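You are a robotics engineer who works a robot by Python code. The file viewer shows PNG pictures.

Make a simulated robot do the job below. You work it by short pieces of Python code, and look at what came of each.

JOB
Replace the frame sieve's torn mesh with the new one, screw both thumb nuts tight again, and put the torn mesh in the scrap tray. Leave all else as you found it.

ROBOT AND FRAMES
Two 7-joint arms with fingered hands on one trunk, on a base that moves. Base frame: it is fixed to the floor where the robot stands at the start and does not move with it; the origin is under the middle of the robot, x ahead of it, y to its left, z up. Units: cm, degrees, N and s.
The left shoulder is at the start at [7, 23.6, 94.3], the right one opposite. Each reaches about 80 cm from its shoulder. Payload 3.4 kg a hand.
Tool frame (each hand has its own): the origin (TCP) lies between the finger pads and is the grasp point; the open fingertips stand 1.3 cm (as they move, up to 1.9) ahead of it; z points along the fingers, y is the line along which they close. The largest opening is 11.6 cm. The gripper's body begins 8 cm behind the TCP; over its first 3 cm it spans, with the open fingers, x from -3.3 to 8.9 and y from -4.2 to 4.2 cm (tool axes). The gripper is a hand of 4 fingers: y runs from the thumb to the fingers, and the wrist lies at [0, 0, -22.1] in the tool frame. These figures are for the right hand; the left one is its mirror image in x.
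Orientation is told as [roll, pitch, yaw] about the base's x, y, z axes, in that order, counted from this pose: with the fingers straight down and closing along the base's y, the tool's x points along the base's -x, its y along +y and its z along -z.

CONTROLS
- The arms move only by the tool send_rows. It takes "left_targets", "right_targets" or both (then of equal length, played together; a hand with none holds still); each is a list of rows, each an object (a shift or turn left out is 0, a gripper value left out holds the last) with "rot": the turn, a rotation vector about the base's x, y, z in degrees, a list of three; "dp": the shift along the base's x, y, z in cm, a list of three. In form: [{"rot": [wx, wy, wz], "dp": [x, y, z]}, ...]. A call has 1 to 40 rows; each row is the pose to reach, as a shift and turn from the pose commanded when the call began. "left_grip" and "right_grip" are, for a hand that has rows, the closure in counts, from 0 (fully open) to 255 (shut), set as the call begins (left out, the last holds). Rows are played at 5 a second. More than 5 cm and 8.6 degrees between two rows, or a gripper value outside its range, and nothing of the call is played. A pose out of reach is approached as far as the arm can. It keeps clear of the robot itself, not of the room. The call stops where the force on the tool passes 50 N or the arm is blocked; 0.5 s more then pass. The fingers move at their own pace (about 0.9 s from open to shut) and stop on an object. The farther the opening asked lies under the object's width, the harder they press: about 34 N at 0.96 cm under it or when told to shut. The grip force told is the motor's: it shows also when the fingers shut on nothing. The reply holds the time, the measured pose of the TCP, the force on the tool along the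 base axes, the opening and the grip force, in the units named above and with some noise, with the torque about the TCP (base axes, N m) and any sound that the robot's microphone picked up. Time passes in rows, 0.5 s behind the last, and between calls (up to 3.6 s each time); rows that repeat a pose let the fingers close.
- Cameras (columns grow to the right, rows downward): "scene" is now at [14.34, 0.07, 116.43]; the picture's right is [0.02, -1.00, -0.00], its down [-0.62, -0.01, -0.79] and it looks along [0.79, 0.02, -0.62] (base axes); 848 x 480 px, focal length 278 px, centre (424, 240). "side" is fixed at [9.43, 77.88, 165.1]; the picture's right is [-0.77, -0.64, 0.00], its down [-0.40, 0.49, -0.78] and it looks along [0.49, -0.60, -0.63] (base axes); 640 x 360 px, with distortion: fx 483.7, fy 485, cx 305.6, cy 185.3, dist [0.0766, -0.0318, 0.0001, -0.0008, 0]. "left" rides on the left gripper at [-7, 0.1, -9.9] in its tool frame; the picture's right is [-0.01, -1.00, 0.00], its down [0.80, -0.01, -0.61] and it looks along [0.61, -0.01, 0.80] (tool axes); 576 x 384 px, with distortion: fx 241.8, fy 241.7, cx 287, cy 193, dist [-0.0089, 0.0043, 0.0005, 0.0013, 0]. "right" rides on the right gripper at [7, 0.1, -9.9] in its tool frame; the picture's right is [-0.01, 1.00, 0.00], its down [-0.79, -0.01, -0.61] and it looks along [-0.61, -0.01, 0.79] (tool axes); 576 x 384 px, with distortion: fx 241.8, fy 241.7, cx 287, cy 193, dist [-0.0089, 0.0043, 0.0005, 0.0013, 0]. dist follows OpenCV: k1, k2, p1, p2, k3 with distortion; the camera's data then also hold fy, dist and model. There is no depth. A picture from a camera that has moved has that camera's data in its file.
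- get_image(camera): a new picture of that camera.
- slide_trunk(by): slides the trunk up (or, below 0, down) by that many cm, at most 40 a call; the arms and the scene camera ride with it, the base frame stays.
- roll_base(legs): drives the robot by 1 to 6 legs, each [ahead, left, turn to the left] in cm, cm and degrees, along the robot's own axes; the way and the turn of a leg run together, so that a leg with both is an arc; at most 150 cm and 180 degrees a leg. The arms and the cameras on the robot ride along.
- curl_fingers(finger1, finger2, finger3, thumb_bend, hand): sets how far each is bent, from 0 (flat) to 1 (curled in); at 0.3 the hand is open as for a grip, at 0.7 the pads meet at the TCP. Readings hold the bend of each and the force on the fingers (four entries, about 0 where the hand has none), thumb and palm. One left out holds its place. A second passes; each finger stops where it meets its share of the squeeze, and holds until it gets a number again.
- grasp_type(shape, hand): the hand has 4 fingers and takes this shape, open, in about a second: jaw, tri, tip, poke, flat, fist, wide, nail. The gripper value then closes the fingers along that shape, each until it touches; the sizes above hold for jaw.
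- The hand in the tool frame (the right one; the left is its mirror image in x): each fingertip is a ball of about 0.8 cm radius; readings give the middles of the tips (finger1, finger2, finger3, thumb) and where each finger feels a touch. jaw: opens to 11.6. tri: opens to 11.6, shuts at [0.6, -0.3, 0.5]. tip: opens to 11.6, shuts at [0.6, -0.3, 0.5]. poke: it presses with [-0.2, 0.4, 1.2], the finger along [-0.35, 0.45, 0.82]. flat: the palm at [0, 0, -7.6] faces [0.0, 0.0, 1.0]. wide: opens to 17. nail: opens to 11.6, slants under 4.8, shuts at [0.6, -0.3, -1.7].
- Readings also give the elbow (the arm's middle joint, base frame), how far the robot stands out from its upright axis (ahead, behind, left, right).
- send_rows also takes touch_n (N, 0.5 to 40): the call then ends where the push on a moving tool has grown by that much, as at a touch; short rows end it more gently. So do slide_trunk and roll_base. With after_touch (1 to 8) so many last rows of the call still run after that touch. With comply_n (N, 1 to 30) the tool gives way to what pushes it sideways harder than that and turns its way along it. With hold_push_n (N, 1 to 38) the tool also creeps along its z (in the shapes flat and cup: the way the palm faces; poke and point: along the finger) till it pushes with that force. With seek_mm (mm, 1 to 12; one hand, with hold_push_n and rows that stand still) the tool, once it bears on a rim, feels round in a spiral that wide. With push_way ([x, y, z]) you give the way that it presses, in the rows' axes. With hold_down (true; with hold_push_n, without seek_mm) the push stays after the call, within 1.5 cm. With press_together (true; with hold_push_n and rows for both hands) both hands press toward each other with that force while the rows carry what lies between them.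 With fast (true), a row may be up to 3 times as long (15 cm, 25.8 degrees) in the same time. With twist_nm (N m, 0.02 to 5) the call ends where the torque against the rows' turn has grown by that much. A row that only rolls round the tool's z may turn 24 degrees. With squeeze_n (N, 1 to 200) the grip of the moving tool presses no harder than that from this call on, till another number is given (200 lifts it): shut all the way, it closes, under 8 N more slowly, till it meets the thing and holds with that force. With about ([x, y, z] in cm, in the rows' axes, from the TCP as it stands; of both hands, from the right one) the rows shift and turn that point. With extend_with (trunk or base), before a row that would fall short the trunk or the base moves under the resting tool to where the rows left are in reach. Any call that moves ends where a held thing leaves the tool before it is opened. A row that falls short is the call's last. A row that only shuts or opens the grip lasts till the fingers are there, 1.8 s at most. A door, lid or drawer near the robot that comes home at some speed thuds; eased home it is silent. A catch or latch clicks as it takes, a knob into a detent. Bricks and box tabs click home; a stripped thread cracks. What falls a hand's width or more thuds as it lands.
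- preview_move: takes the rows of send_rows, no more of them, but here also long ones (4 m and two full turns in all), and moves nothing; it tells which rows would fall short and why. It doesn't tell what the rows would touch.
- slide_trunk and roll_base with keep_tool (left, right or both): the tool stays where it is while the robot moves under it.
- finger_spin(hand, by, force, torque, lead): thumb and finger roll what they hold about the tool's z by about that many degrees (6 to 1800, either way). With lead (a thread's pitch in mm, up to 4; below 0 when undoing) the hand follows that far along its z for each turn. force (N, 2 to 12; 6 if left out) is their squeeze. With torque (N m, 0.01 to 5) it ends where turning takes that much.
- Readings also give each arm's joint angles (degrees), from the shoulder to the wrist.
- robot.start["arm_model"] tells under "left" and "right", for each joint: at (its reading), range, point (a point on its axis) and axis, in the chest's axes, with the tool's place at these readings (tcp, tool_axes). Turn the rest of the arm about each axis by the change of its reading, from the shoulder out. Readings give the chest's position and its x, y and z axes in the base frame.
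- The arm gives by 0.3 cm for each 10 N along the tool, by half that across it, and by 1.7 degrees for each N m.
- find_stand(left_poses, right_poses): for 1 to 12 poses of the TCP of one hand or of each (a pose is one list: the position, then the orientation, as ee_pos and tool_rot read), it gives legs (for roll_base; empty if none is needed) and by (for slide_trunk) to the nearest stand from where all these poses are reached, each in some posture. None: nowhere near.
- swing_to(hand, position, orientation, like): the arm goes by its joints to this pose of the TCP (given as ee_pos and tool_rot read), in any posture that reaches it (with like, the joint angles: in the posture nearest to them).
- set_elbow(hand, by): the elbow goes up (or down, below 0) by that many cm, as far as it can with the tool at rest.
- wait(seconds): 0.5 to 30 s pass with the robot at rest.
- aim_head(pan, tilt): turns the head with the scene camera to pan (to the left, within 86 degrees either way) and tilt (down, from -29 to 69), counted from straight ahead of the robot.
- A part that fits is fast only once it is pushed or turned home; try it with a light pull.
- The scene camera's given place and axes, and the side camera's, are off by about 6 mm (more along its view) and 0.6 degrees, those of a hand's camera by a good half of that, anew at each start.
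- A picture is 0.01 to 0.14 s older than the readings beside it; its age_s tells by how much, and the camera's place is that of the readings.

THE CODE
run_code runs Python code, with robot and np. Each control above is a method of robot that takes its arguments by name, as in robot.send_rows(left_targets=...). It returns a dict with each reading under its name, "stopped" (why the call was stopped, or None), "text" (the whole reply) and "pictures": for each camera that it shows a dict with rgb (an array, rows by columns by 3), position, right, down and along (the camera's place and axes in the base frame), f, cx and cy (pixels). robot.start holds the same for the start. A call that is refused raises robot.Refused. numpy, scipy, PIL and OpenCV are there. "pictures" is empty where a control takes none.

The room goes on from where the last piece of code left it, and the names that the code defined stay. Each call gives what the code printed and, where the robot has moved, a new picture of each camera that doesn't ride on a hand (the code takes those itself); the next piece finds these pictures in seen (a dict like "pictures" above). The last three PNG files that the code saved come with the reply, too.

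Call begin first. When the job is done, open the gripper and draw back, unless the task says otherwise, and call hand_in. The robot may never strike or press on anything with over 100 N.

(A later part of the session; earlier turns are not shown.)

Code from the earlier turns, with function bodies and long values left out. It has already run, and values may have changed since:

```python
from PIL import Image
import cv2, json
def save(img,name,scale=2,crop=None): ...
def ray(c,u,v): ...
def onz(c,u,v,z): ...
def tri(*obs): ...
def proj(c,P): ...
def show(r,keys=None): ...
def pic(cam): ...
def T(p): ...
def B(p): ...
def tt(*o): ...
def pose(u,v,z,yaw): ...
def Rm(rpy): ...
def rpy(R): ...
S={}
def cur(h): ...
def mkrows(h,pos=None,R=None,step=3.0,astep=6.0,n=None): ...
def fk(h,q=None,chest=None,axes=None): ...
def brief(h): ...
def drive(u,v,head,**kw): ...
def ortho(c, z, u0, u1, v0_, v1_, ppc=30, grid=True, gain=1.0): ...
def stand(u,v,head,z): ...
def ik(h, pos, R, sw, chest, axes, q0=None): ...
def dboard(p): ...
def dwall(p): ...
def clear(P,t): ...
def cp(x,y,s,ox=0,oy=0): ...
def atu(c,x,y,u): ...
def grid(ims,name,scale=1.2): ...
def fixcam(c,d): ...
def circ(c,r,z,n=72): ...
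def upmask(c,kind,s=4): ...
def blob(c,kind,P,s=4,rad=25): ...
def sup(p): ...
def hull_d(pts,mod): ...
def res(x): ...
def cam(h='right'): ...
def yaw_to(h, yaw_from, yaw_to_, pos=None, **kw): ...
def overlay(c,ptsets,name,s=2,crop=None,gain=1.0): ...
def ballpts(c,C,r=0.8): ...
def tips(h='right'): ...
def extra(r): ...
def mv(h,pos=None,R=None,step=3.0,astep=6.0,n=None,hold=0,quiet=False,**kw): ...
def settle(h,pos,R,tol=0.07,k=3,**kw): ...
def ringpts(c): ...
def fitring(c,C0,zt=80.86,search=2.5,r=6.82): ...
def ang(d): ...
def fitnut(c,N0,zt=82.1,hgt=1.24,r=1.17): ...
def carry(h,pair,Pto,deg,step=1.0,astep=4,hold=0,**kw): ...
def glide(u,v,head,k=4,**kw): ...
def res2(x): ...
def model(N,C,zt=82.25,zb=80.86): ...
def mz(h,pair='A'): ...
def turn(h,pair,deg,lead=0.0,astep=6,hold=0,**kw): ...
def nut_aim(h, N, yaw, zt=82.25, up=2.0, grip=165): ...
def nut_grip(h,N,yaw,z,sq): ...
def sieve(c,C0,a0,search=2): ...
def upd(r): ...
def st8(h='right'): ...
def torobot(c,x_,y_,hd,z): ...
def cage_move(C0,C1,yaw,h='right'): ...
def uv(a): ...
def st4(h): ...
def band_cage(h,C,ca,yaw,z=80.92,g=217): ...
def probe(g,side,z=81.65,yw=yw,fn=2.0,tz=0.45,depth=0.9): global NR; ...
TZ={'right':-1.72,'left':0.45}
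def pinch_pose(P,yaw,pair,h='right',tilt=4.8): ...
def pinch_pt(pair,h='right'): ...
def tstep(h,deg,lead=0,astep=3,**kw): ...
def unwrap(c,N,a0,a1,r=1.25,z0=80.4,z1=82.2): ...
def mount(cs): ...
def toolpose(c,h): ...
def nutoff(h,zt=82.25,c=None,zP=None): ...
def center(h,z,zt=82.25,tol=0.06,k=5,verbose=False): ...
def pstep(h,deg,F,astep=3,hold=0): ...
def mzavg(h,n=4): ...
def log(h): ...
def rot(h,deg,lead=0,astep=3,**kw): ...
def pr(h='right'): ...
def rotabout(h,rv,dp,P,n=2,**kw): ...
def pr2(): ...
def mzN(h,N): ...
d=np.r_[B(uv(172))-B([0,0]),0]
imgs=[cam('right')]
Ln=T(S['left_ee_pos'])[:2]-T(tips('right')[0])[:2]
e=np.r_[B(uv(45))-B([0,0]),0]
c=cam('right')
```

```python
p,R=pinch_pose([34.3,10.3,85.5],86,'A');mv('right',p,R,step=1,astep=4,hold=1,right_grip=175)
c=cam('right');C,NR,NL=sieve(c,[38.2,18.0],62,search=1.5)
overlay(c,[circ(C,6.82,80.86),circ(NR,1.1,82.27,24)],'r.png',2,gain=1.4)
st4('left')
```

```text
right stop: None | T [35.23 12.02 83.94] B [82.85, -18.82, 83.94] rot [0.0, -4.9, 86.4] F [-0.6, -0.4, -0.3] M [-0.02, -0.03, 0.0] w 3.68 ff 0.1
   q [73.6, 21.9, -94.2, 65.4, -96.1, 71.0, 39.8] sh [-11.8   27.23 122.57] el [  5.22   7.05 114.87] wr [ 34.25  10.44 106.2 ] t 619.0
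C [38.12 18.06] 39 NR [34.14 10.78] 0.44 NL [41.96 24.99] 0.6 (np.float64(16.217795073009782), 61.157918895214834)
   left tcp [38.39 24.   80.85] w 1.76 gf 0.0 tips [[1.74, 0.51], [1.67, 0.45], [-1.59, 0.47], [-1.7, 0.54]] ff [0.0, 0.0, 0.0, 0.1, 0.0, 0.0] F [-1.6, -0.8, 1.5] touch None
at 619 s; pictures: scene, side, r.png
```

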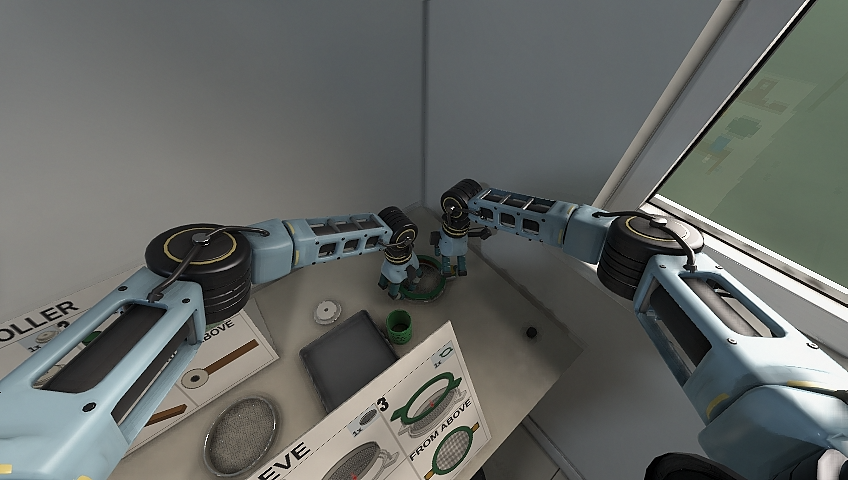

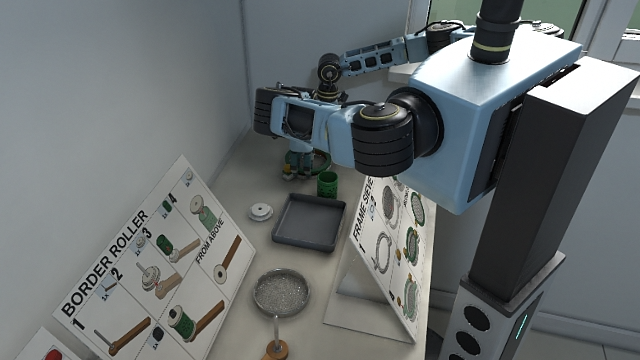

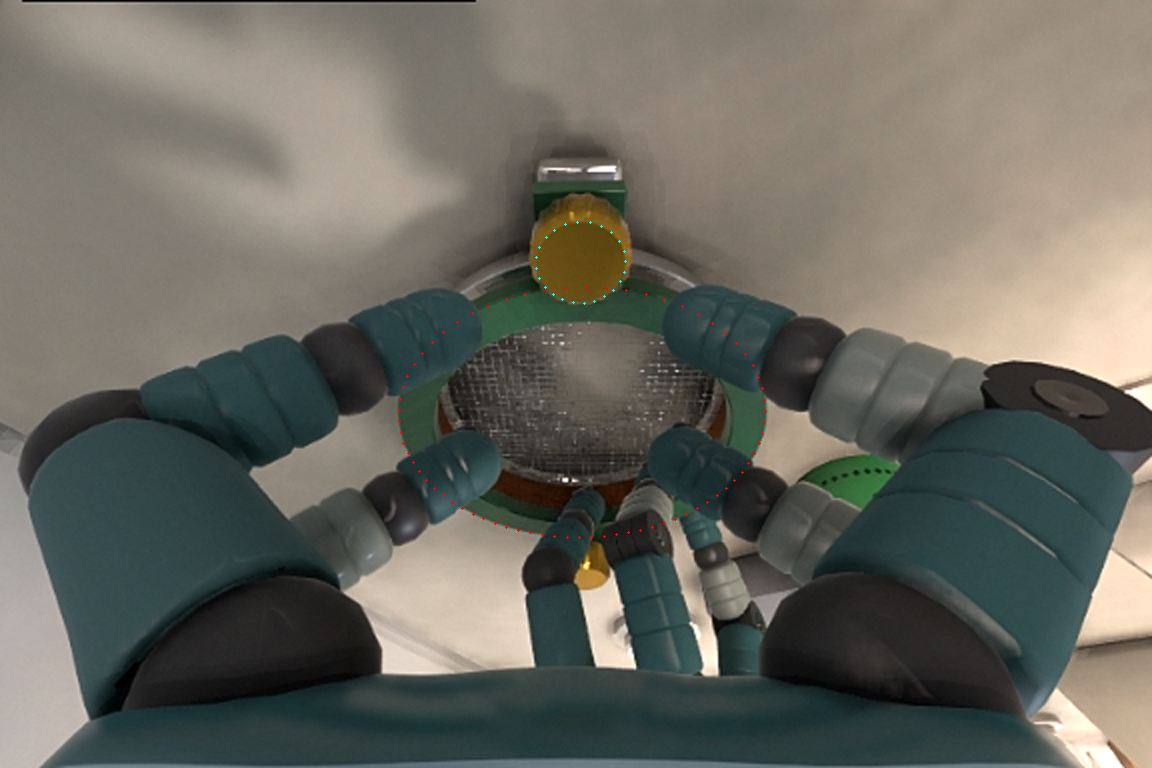

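```python
def g8(h='right',tag=''):
    ft=np.array(S[h+'_fingertips']);tc=S.get(h+'_touch') or [None]*4
    rel=[None if tc[i] is None else (np.array(tc[i])-ft[i]).round(2).tolist() for i in(0,3)]
    print(tag,'z %.2f yaw %.1f'%(pinch_pt('A',h)[2],S[h+'_tool_rot'][2]),'y %.2f %.2f tz %.2f %.2f'%(ft[0,1],ft[3,1],ft[0,2],ft[3,2]),'B y %.2f'%((ft[1,1]-ft[2,1])/2),'rel',rel,'ff',S[h+'_finger forces'][0],S[h+'_finger forces'][4],'gf',S[h+'_finger_force'],'F',S.get(h+'_mean force') or S[h+'_ft_force'],'Mz',mz(h),S['stopped'] or '')
    return (ft[0,1]-ft[3,1])/2
def grip(h,g,sq=None,n=3):
    kw={h+'_targets':[{}]*n,h+'_grip':g}
    if sq: kw['squeeze_n']=sq
    return upd(robot.send_rows(**kw))
h='right'
p,R=pinch_pose([*NR,81.75],86,'A');mv(h,p,R,step=0.6,touch_n=4,quiet=True)
print(center(h,81.75))
for sq in [2,4,7,10]:
    grip(h,220,sq,n=5);y=g8(h,'sq%d'%sq)
    if y<1.58 or S['right_mean force'][2]>5: break
c=cam(h);save(np.clip(c['rgb'][80:260,190:390]*1.5,0,255).astype(np.uint8),'a.png',5)
grip(h,180);g8(h,'open')
```

```text
(array([34.37, 10.81]), array([0.04, 0.01]))
sq2 z 81.68 yaw 85.7 y 2.08 -1.74 tz -1.74 -1.79 B y 1.53 rel [None, None] ff 0.0 0.0 gf 2.3 F [0.96, -0.24, 3.7] Mz -0.13 
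sq4 z 81.79 yaw 85.7 y 2.04 -1.66 tz -1.89 -2.00 B y 1.32 rel [None, None] ff 0.2 0.2 gf 3.1 F [0.63, -0.18, 5.78] Mz -0.171 
open z 81.71 yaw 85.7 y 2.52 -2.52 tz -1.64 -1.67 B y 2.48 rel [None, None] ff 0.0 0.1 gf 0.0 F [0.36, 0.18, 1.88] Mz -0.043
at 627 s; pictures: scene, side, a.png
```

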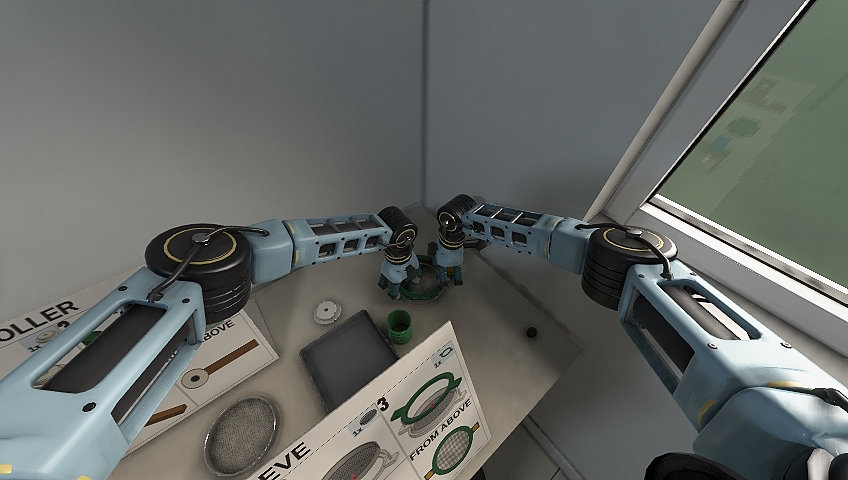

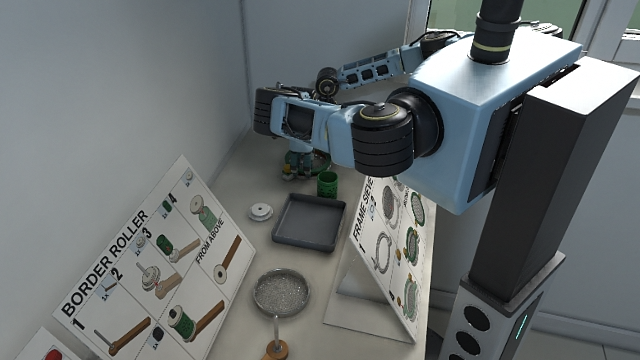

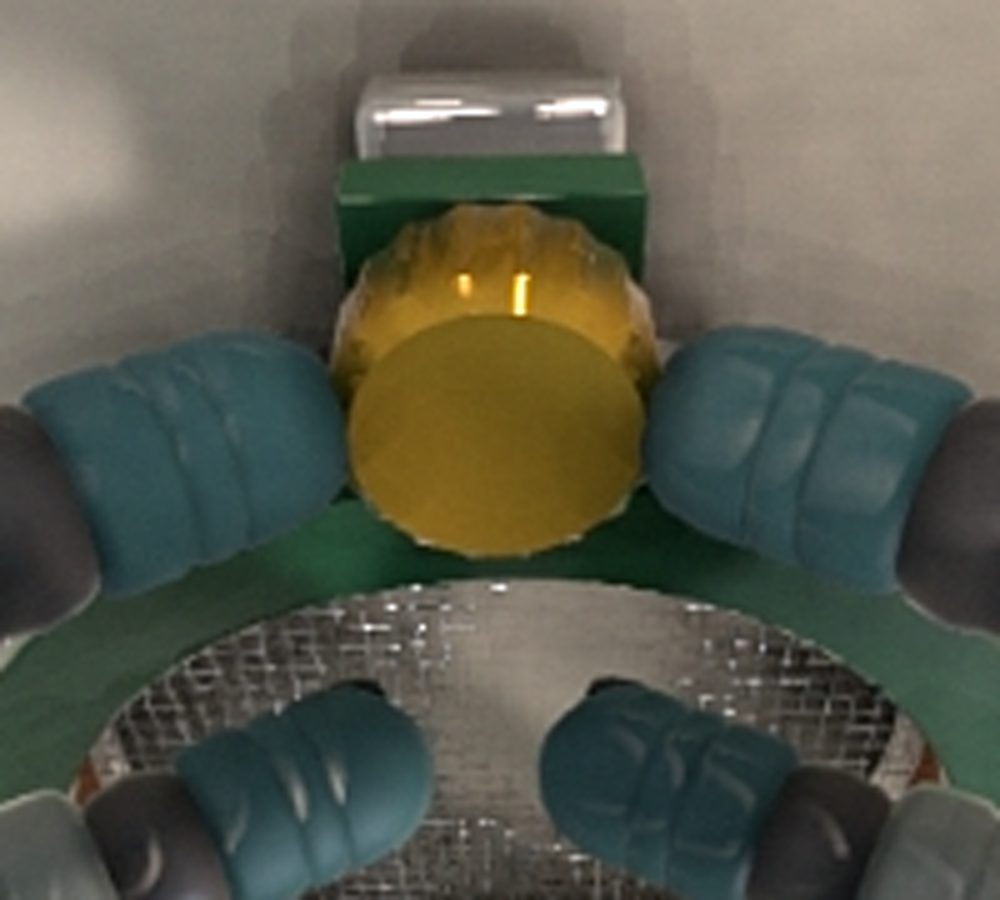

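```python
def wr(h,n=3):
    F=[];M=[]
    for i in range(n):
        upd(robot.wait(seconds=0.5));F.append([S['right_mean force'],S['left_mean force']]);M.append([S['right_wrist_torque'],S['left_wrist_torque']])
    F=np.mean(F,0);M=np.mean(M,0);i=0 if h=='right' else 1
    p,R=cur(h);Mp=M[i]-np.cross((pinch_pt('A',h)-p)/100,F[i])
    print('   Ftool',(R.T@F[i]).round(1),'M@pinch tool',(R.T@Mp).round(3),'| other F',F[1-i].round(1),'M',M[1-i].round(2))
    return R.T@F[i],R.T@Mp
wr(h);st4(h)
grip(h,220,3,n=5);g8(h);wr(h);st4(h)
cL=cam('left');save(np.clip(cL['rgb']*1.5,0,255).astype(np.uint8),'l.png',2);save(pic('scene'),'s.png',8,crop=(380,200,500,310))
grip(h,180);wr(h)
```

```text
Ftool [0. 0. 0.] M@pinch tool [ 0.01 -0.   -0.01] | other F [-0.4  0.5  0.4] M [-0.03  0.03 -0.02]
   right tcp [35.38 12.67 80.12] w 3.42 gf 0.1 tips [[2.52, -1.64], [2.48, -1.73], [-2.47, -1.69], [-2.52, -1.67]] ff [0.0, 0.0, 0.0, 0.0, 0.0, 0.0] F [0.5, -0.1, -0.5] touch None
 z 81.97 yaw 85.6 y 1.92 -1.78 tz -1.87 -1.76 B y 1.54 rel [None, None] ff 0.0 0.0 gf 3.4 F [0.3, -0.28, 3.24] Mz -0.15 
   Ftool [-0.4 -1.1 -6.9] M@pinch tool [0.02 0.03 0.13] | other F [-0.4  0.7  0.6] M [-0.    0.02 -0.03]
   right tcp [35.37 12.49 80.36] w 2.05 gf 2.8 tips [[1.92, -1.87], [1.5, -1.91], [-1.59, -1.94], [-1.78, -1.76]] ff [0.2, 0.0, 0.0, 0.1, 0.2, 0.0] F [2.0, 0.1, 10.0] touch None
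   Ftool [ 0.1 -0.1 -0. ] M@pinch tool [ 0.    0.01 -0.03] | other F [-0.4  0.7  0.7] M [ 0.01  0.01 -0.01]
at 634 s; pictures: scene, side, l.png, s.png
```

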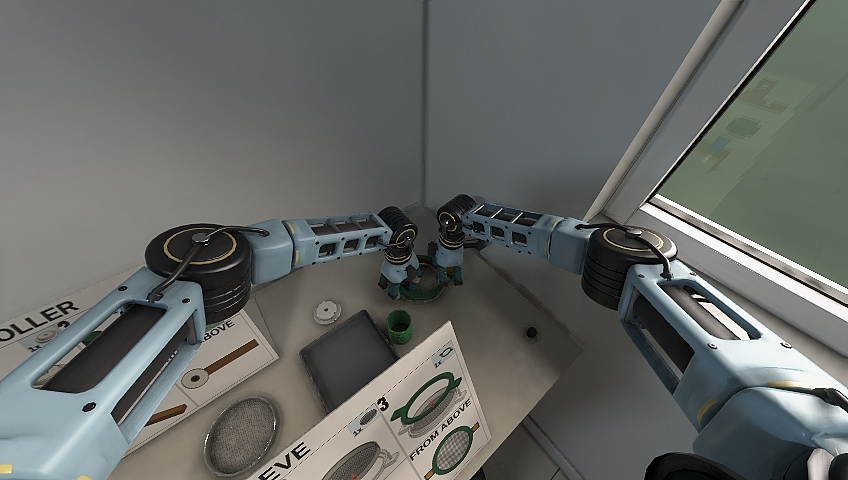

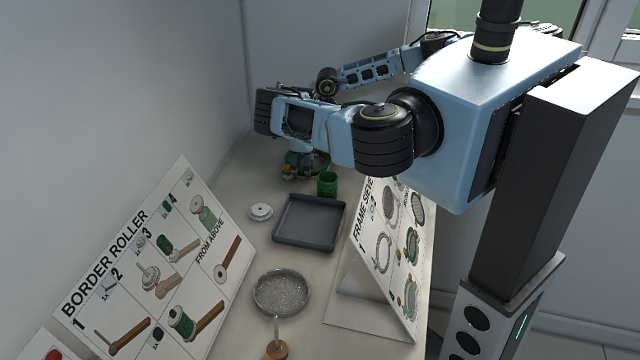

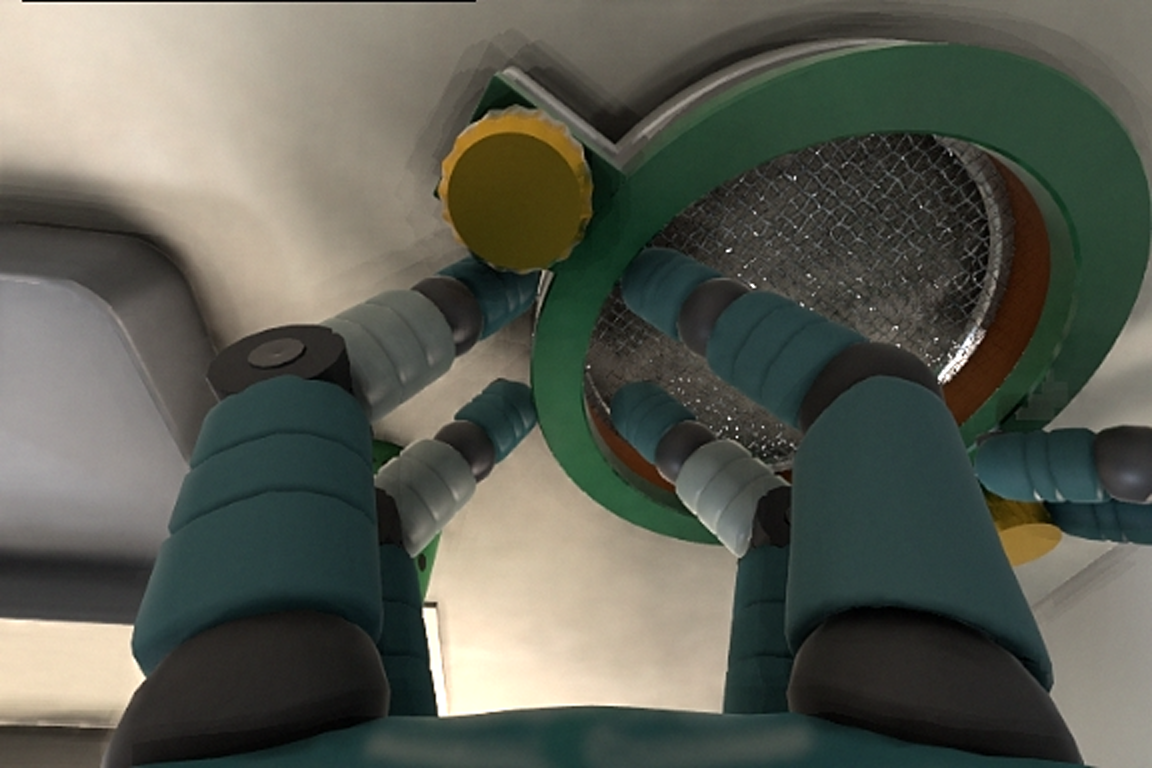

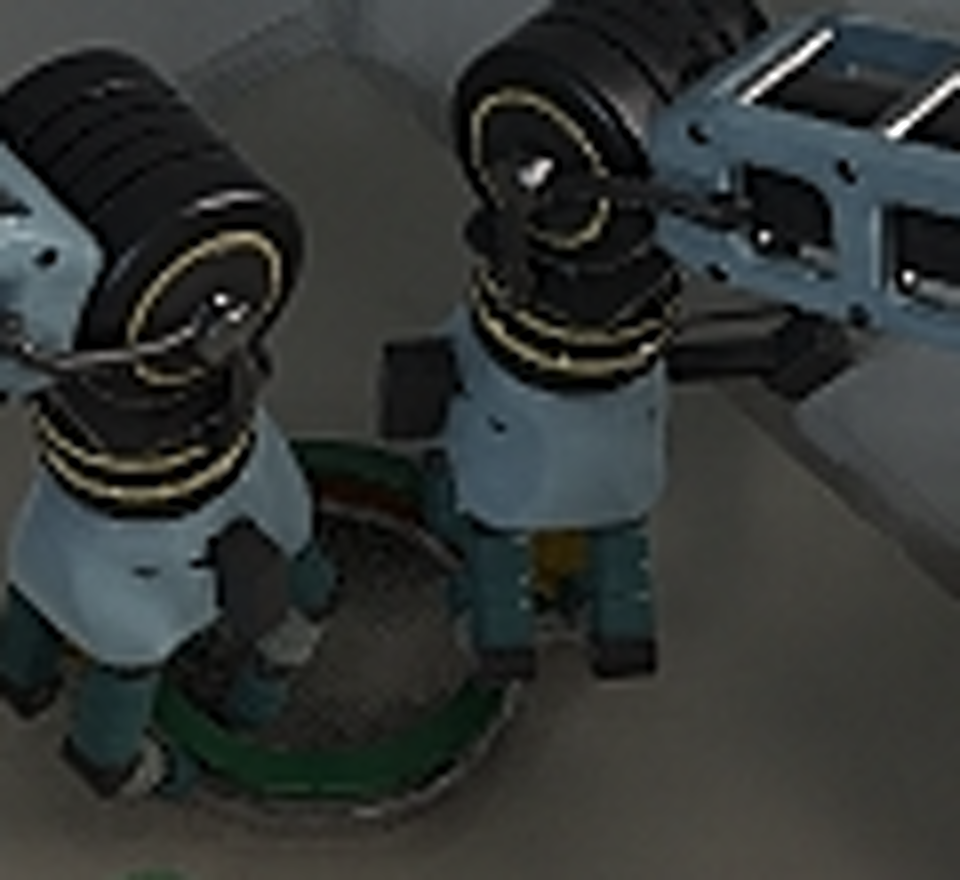

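```python
def profile(c,h,x,y0=-8,y1=8,z0=-6,z1=2.5,ppc=70):
    p,R=toolpose(c,h)
    ys=np.linspace(y0,y1,int((y1-y0)*ppc));zs=np.linspace(z0,z1,int((z1-z0)*ppc));Y,Z=np.meshgrid(ys,zs)
    P=p+(R@np.stack([np.full(Y.size,x),Y.ravel(),Z.ravel()])).T
    px=proj(c,P).reshape(Y.shape+(2,)).astype(np.float32)
    im=np.clip(cv2.remap(np.ascontiguousarray(c['rgb']),px[...,0],px[...,1],cv2.INTER_CUBIC)*1.6,0,255).astype(np.uint8)
    for y in range(y0,y1+1):
        for z in range(int(z0),int(z1)+1): cv2.circle(im,(int((y-y0)*ppc),int((z-z0)*ppc)),2,(255,255,0) if y==0 or z==0 else (255,255,255),-1)
    for t in S[h+'_fingertips']:
        if abs(t[0]-x)<1: cv2.circle(im,(int((t[1]-y0)*ppc),int((t[2]-z0)*ppc)),int(0.8*ppc),(255,0,0),1)
    return im
mv(h,cur(h)[0]+[0,0,7],step=1.5,quiet=True)
grip(h,208,200,n=4);c=cam(h);a=np.hstack([profile(c,h,1.9,-6,6),profile(c,h,-1.9,-6,6)]);st4(h)
upd(robot.grasp_type(shape='tip',hand=h));grip(h,208,200,n=6);c=cam(h);b=np.hstack([profile(c,h,1.9,-6,6),profile(c,h,-1.9,-6,6)]);st4(h)
Image.fromarray(np.vstack([a,b])).save('a.png')
save(np.clip(cam('left')['rgb']*1.5,0,255).astype(np.uint8),'l.png',2)
```

```text
right tcp [35.37 12.66 87.01] w 2.09 gf 0.0 tips [[1.76, -1.8], [1.68, -1.74], [-1.73, -1.7], [-1.81, -1.83]] ff [0.1, 0.0, 0.0, 0.0, 0.0, 0.0] F [-0.6, 0.2, -0.6] touch None
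   right tcp [35.37 12.65 87.01] w 2.05 gf 0.1 tips [[1.91, 0.56], [1.95, 0.5], [-1.97, 0.47], [-1.99, 0.46]] ff [0.0, 0.0, 0.0, 0.1, 0.0, 0.0] F [-0.2, -0.1, 0.5] touch None
at 641 s; pictures: scene, side, a.png, l.png
```

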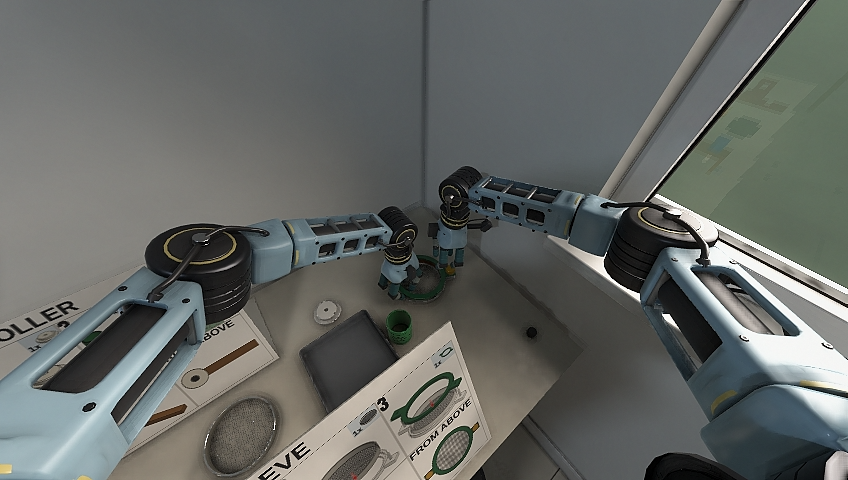

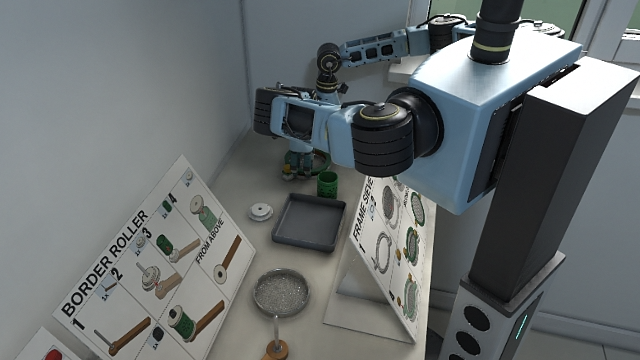

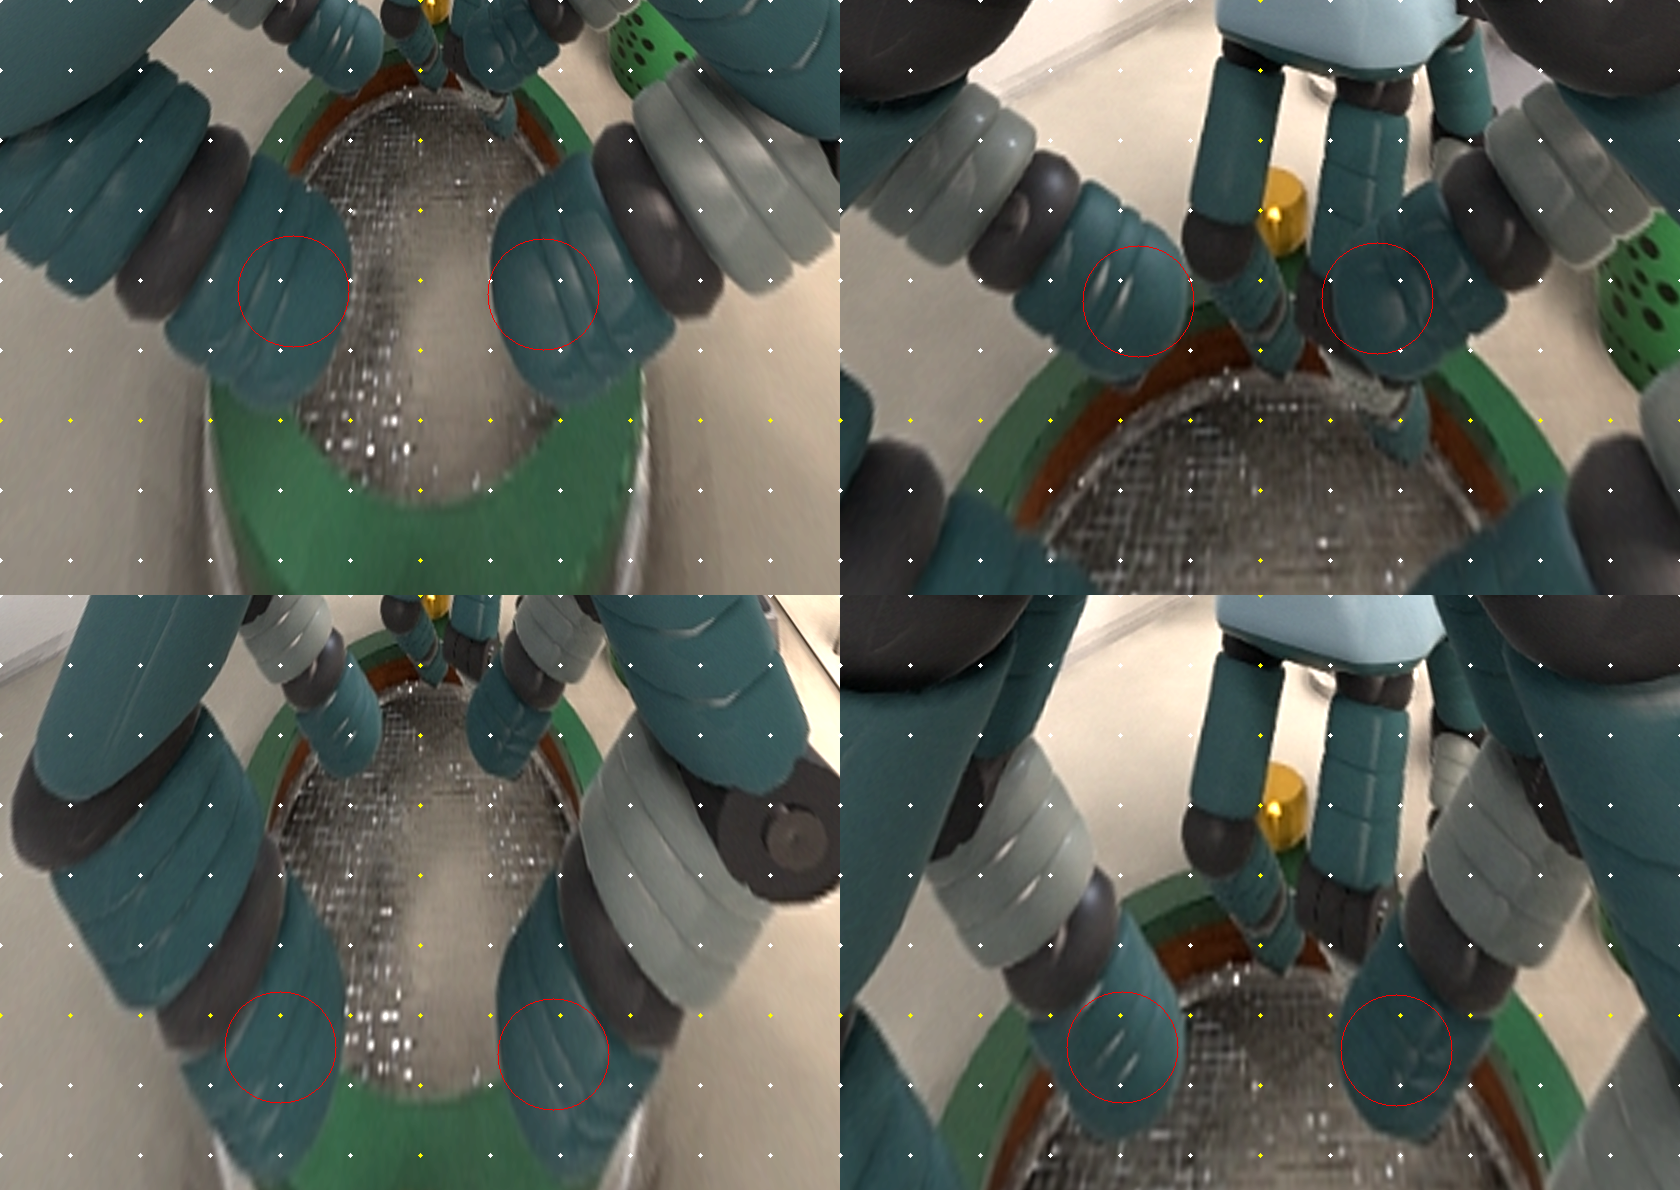

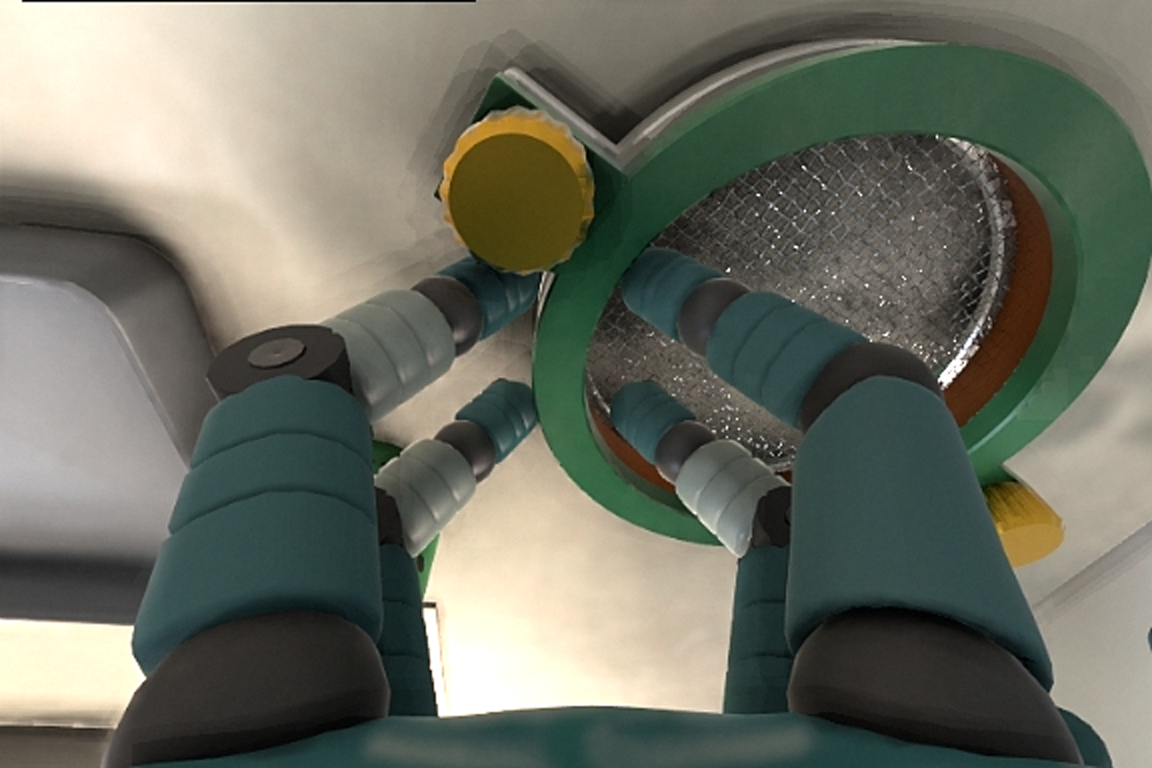

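```python
def trial(h,z,g,sqs,nw=2,fmax=7,op=180,cen=True):
    if cen: center(h,z)
    ok=True
    for sq in sqs:
        grip(h,g,sq,n=3);y=g8(h,'  sq%d'%sq)
        for i in range(nw):
            if S[h+'_ft_force'][2]>fmax or y<1.55: break
            upd(robot.wait(seconds=0.5));y=g8(h,'      ')
        if S[h+'_ft_force'][2]>fmax or y<1.55: ok=False;break
    if op or not ok: grip(h,op or 180)
    return ok
upd(robot.grasp_type(shape='nail',hand=h));grip(h,180,n=4);TZ[h]=-1.75
NR,_=fitnut(cam(h),NR,82.25,1.4,1.23);print(NR)
p,R=pinch_pose([*NR,83.5],86,'A');mv(h,p,R,step=1.5,quiet=True);center(h,83.5)
mv(h,cur(h)[0]-[0,0,2.0],step=0.6,touch_n=4,quiet=True)
for z in [81.5,81.3,81.1]:
    print('z',z);trial(h,z,220,[3])
```

```text
[34.48 10.96]
z 81.5
  sq3 z 81.95 yaw 86.1 y 1.93 -1.88 tz -1.86 -1.80 B y 1.54 rel [None, None] ff 0.1 0.2 gf 3.2 F [0.36, -0.04, 2.79] Mz -0.166 
z 81.3
  sq3 z 81.39 yaw 85.9 y 1.89 -1.80 tz -1.81 -1.79 B y 1.58 rel [None, None] ff 0.1 0.1 gf 3.2 F [0.0, 0.64, 2.51] Mz -0.151 
z 81.1
  sq3 z 81.06 yaw 85.9 y 1.75 -1.77 tz -1.82 -1.90 B y 1.63 rel [None, None] ff 0.2 0.2 gf 3.1 F [0.66, 2.75, 3.77] Mz -0.128
at 660 s; pictures: scene, side
```

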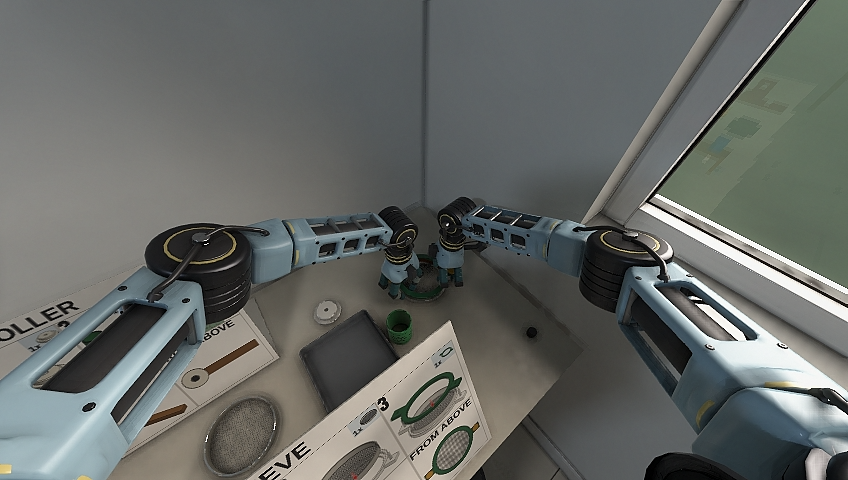

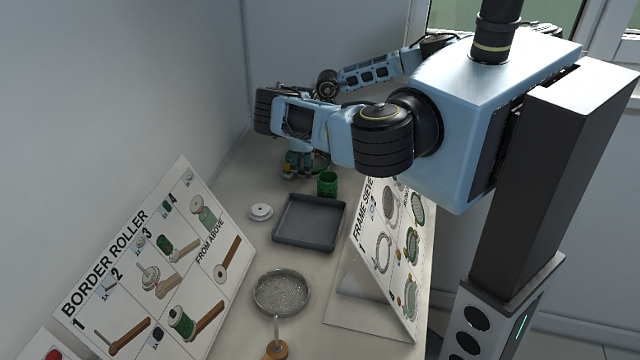

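```python
g8(h,'open');
c0=cam(h)
print(trial(h,81.45,255,[3],nw=3,op=None));print(S['text'][-700:])
c1=cam(h)
grip(h,180);g8(h,'open');c2=cam(h)
save(np.clip(np.hstack([c['rgb'][90:230,215:365] for c in(c0,c1,c2)])*1.5,0,255).astype(np.uint8),'a.png',4)
```

```text
open z 80.89 yaw 85.9 y 2.50 -2.45 tz -1.71 -1.68 B y 2.46 rel [None, None] ff 0.1 0.0 gf 0.0 F [1.03, 3.48, 2.07] Mz -0.183 
  sq3 z 81.36 yaw 86.2 y 1.67 -1.43 tz -1.84 -1.78 B y 0.70 rel [None, [-0.03, 0.38, 0.53]] ff 0.2 1.2 gf 2.8 F [0.03, -0.76, 2.17] Mz -0.012 
False
inger forces: [0.0, 1.2, 1.1, 0.0, 0.1, 0.0]
right_fingertips: [[1.88, 2.51, -1.67], [-1.87, 2.49, -1.66], [-1.96, -2.53, -1.71], [1.9, -2.45, -1.71]]
right_touch: [-, [-1.38, 2.38, -0.8], [-1.45, -2.46, -0.88], -]
right_joint angles: [69.4, 18.4, -95.0, 58.7, -97.7, 67.3, 37.6]
right_elbow: [57.59, -34.22, 112.99]
right joints allow a turn about the tool's z of: [130.0, -200.0]
trunk travel left (down, up): [-73.2, 20.8]
robot x, y, heading: [29.82, -0.79, -8.1]
stands out: [62.6, 26.3, 30.5, 36.3]
chest position: [30.28, -0.52, 122.48]
chest axes: [[0.9898, -0.1428, -0.0032], [0.1428, 0.9898, 0.0003], [0.0031, -0.0008, 1.0]]
head pan, tilt: [-4.9, 50.1]
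stops so far: 1, the hardest at 58 N
open z 81.39 yaw 86.2 y 2.51 -2.45 tz -1.67 -1.71 B y 2.51 rel [None, None] ff 0.1 0.1 gf 0.1 F [-0.41, 0.11, 2.22] Mz -0.031
at 666 s; pictures: scene, side, a.png
```

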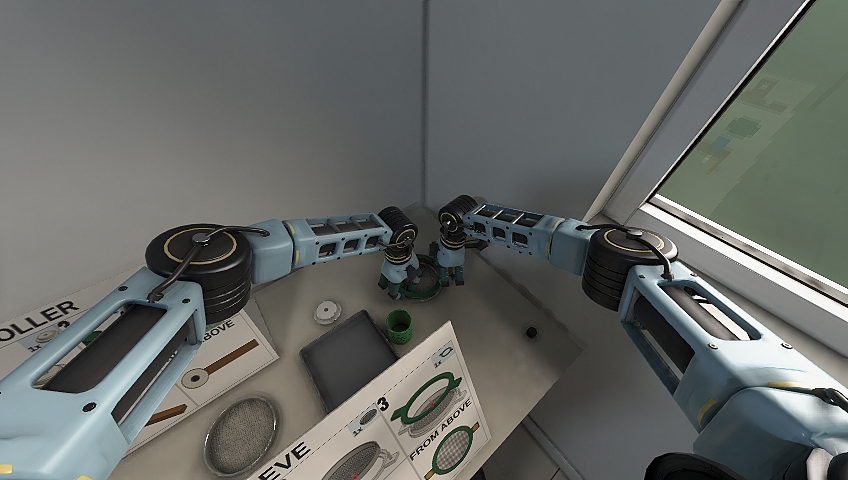

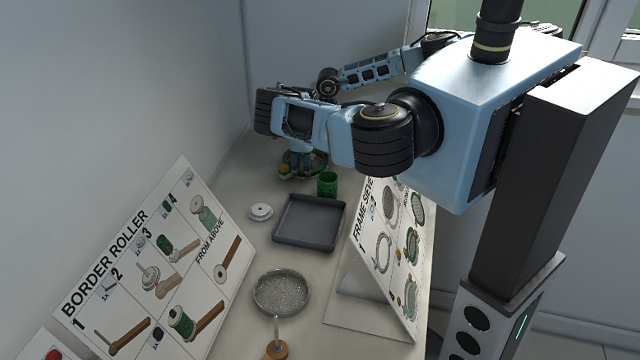

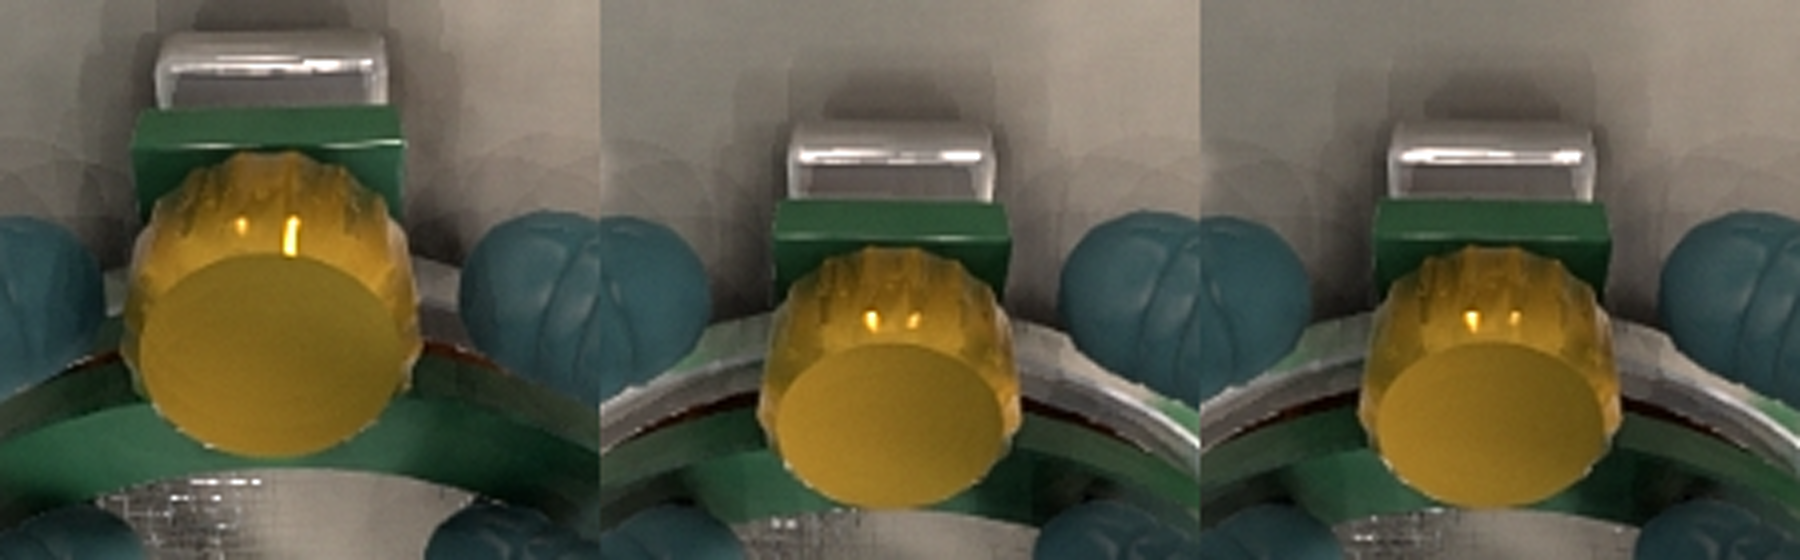

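```python
mv('right',cur('right')[0]+[0,0,3.5],step=0.7,quiet=True);pr('right')
st4('left')
grip('left',195,n=3);st4('left')
mv('left',cur('left')[0]+[0,0,5],step=0.7,touch_n=4,quiet=True);pr('left')
c=cam('right');C,NR,NL=sieve(c,[38.6,19.0],61,search=2)
overlay(c,[circ(C,6.82,80.86),circ(NR,1.1,82.27,24)],'r.png',2,gain=1.4)
save(np.clip(cam('left')['rgb']*1.5,0,255).astype(np.uint8),'l.png',2)
```

```text
[35.21 12.06 83.41] [0.0, -4.6, 86.1] F [-0.7, 0.0, -0.7] M [-0.01, 0.0, 0.01] tips [1.88, 2.51, -1.67] [1.9, -2.45, -1.71] ff [0.1, 0.1, 0.1, 0.0, 0.0, 0.0] 0.1 None None
   left tcp [38.61 23.95 80.86] w 1.75 gf 0.1 tips [[1.74, 0.51], [1.68, 0.52], [-1.59, 0.47], [-1.71, 0.53]] ff [0.2, 0.3, 0.0, 0.0, 0.1, 0.0] F [-1.2, 0.6, 1.0] touch None
   left tcp [38.45 23.93 80.74] w 2.66 gf 0.1 tips [[2.22, 0.5], [2.15, 0.51], [-2.08, 0.56], [-2.23, 0.5]] ff [0.1, 0.1, 0.0, 0.0, 0.1, 0.0] F [0.1, 0.0, 0.8] touch None
[38.38 23.78 85.81] [-0.2, 0.2, 31.4] F [-0.3, 0.5, 1.1] M [-0.01, -0.02, 0.01] tips [-1.95, 2.22, 0.5] [-1.73, -2.23, 0.5] ff [0.1, 0.0, 0.1, 0.0, 0.1, 0.1] 0.0 None None
C [39.01 18.47] 38 NR [34.71 11.37] 0.46 NL [43.07 25.27] 0.66 (np.float64(16.21977154837348), 58.971493588925256)
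at 672 s; pictures: scene, side, r.png, l.png
```

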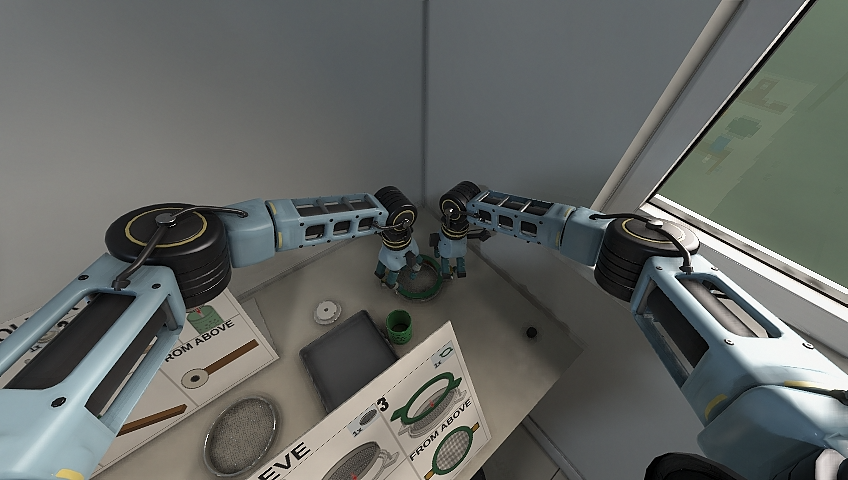

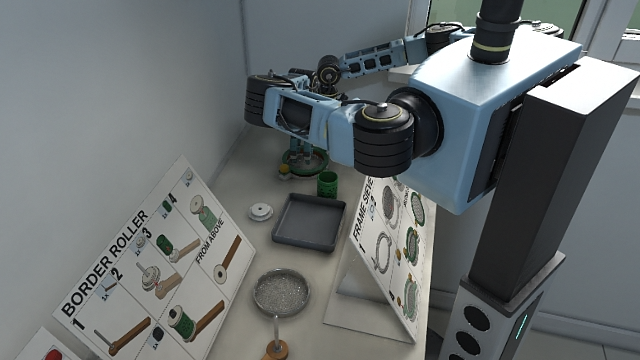

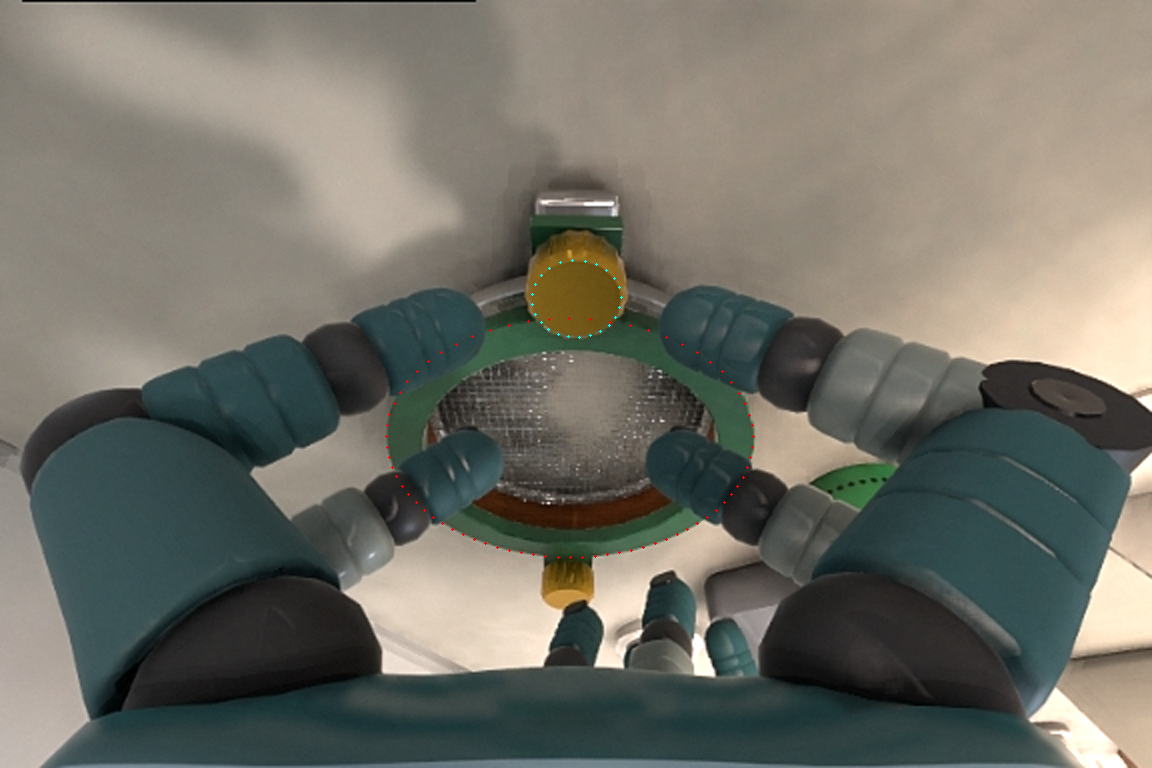

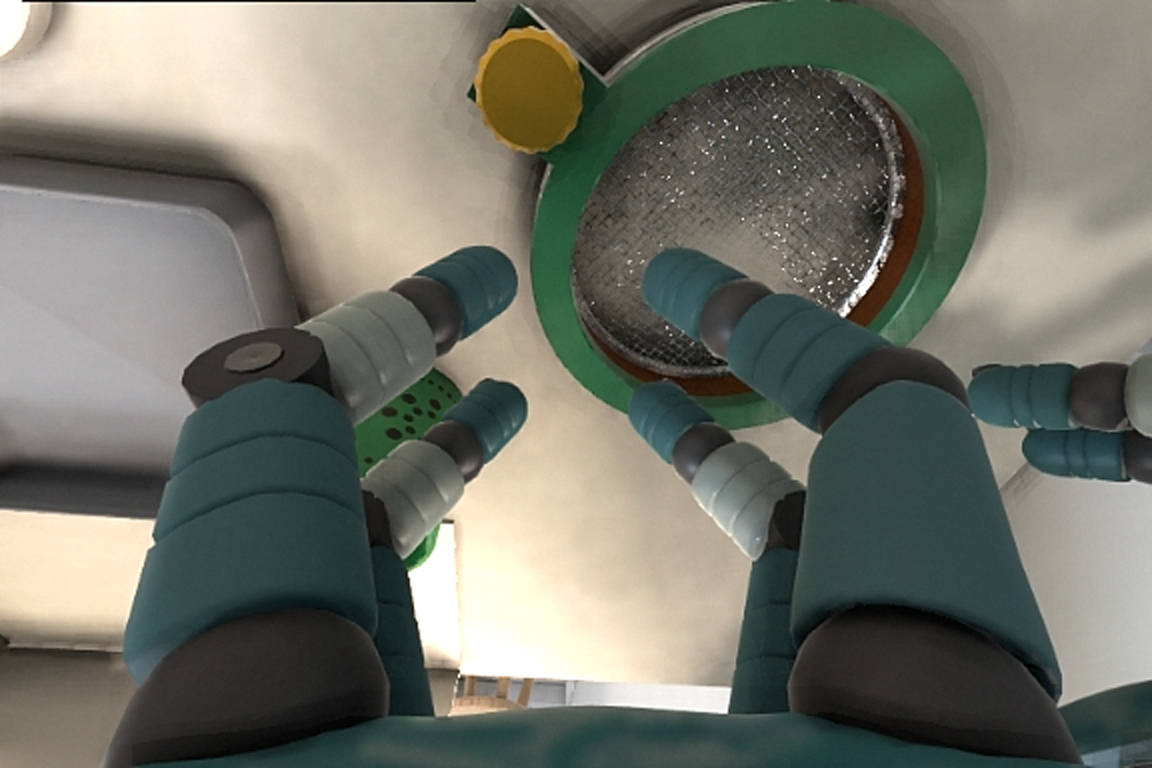

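```python
h='right'
p,R=pinch_pose([*NR,83.3],84,'A');mv(h,p,R,step=1.0,quiet=True,right_grip=185);center(h,83.3)
mv(h,cur(h)[0]-[0,0,1.6],step=0.6,touch_n=4,quiet=True);print(center(h,81.65));wr(h,2)
imgs=[cam(h)]
r=grip(h,220,3,n=2);g8(h,'a');print('    ',S['right_ft_force'],S['right_wrist_torque'],S['right_finger forces']);imgs.append(cam(h))
for i in range(3):
    if S['right_ft_force'][2]>9: break
    upd(robot.wait(seconds=0.5));g8(h,'b');print('    ',S['right_ft_force'],S['right_wrist_torque'],S['right_finger forces']);imgs.append(cam(h))
grip(h,185);wr(h,1);imgs.append(cam(h))
save(np.clip(np.hstack([c['rgb'][90:230,225:355] for c in imgs])*1.5,0,255).astype(np.uint8),'a.png',3)
```

```text
(array([34.71, 11.41]), array([ 0.01, -0.05]))
   Ftool [-0.1  0.1  0.2] M@pinch tool [-0.03  0.01  0.01] | other F [ 0.  -0.   0.1] M [-0.   -0.01 -0.02]
a z 81.70 yaw 84.2 y 1.83 -1.94 tz -1.72 -1.71 B y 1.67 rel [[-0.01, -0.5, -0.09], [-0.2, 0.73, 0.07]] ff 2.7 3.6 gf 2.8 F [0.49, -0.11, 0.08] Mz -0.015 
     [0.7, -0.5, -0.8] [-0.03, 0.05, 0.0] [2.7, 0.0, 0.0, 0.0, 3.6, 0.1]
b z 81.71 yaw 84.2 y 1.83 -1.94 tz -1.72 -1.71 B y 1.66 rel [[0.03, -0.56, 0.01], [-0.12, 0.7, -0.02]] ff 2.7 3.6 gf 3.1 F [0.91, -0.08, 0.06] Mz 0.016 
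     [0.6, -0.8, 0.6] [-0.01, 0.0, 0.03] [2.7, 0.1, 0.0, 0.0, 3.6, 0.0]
b z 81.71 yaw 84.2 y 1.83 -1.94 tz -1.72 -1.71 B y 1.66 rel [[0.03, -0.5, -0.01], [-0.16, 0.73, -0.01]] ff 2.7 3.5 gf 2.4 F [1.03, -0.01, -0.1] Mz 0.006 
     [0.7, 0.1, 0.1] [0.04, 0.02, 0.02] [2.7, 0.0, 0.0, 0.1, 3.5, 0.0]
b z 81.71 yaw 84.2 y 1.83 -1.94 tz -1.72 -1.71 B y 1.66 rel [[0.04, -0.55, -0.02], [-0.16, 0.73, 0.05]] ff 2.8 3.6 gf 3.3 F [0.71, -0.1, 0.37] Mz -0.026 
     [1.3, 0.1, 0.4] [0.0, 0.05, 0.0] [2.8, 0.0, 0.0, 0.0, 3.6, 0.0]
   Ftool [-0.  -0.3 -0.3] M@pinch tool [-0.    0.01  0.02] | other F [0.  0.5 0.2] M [0.01 0.02 0.01]
at 680 s; pictures: scene, side
```

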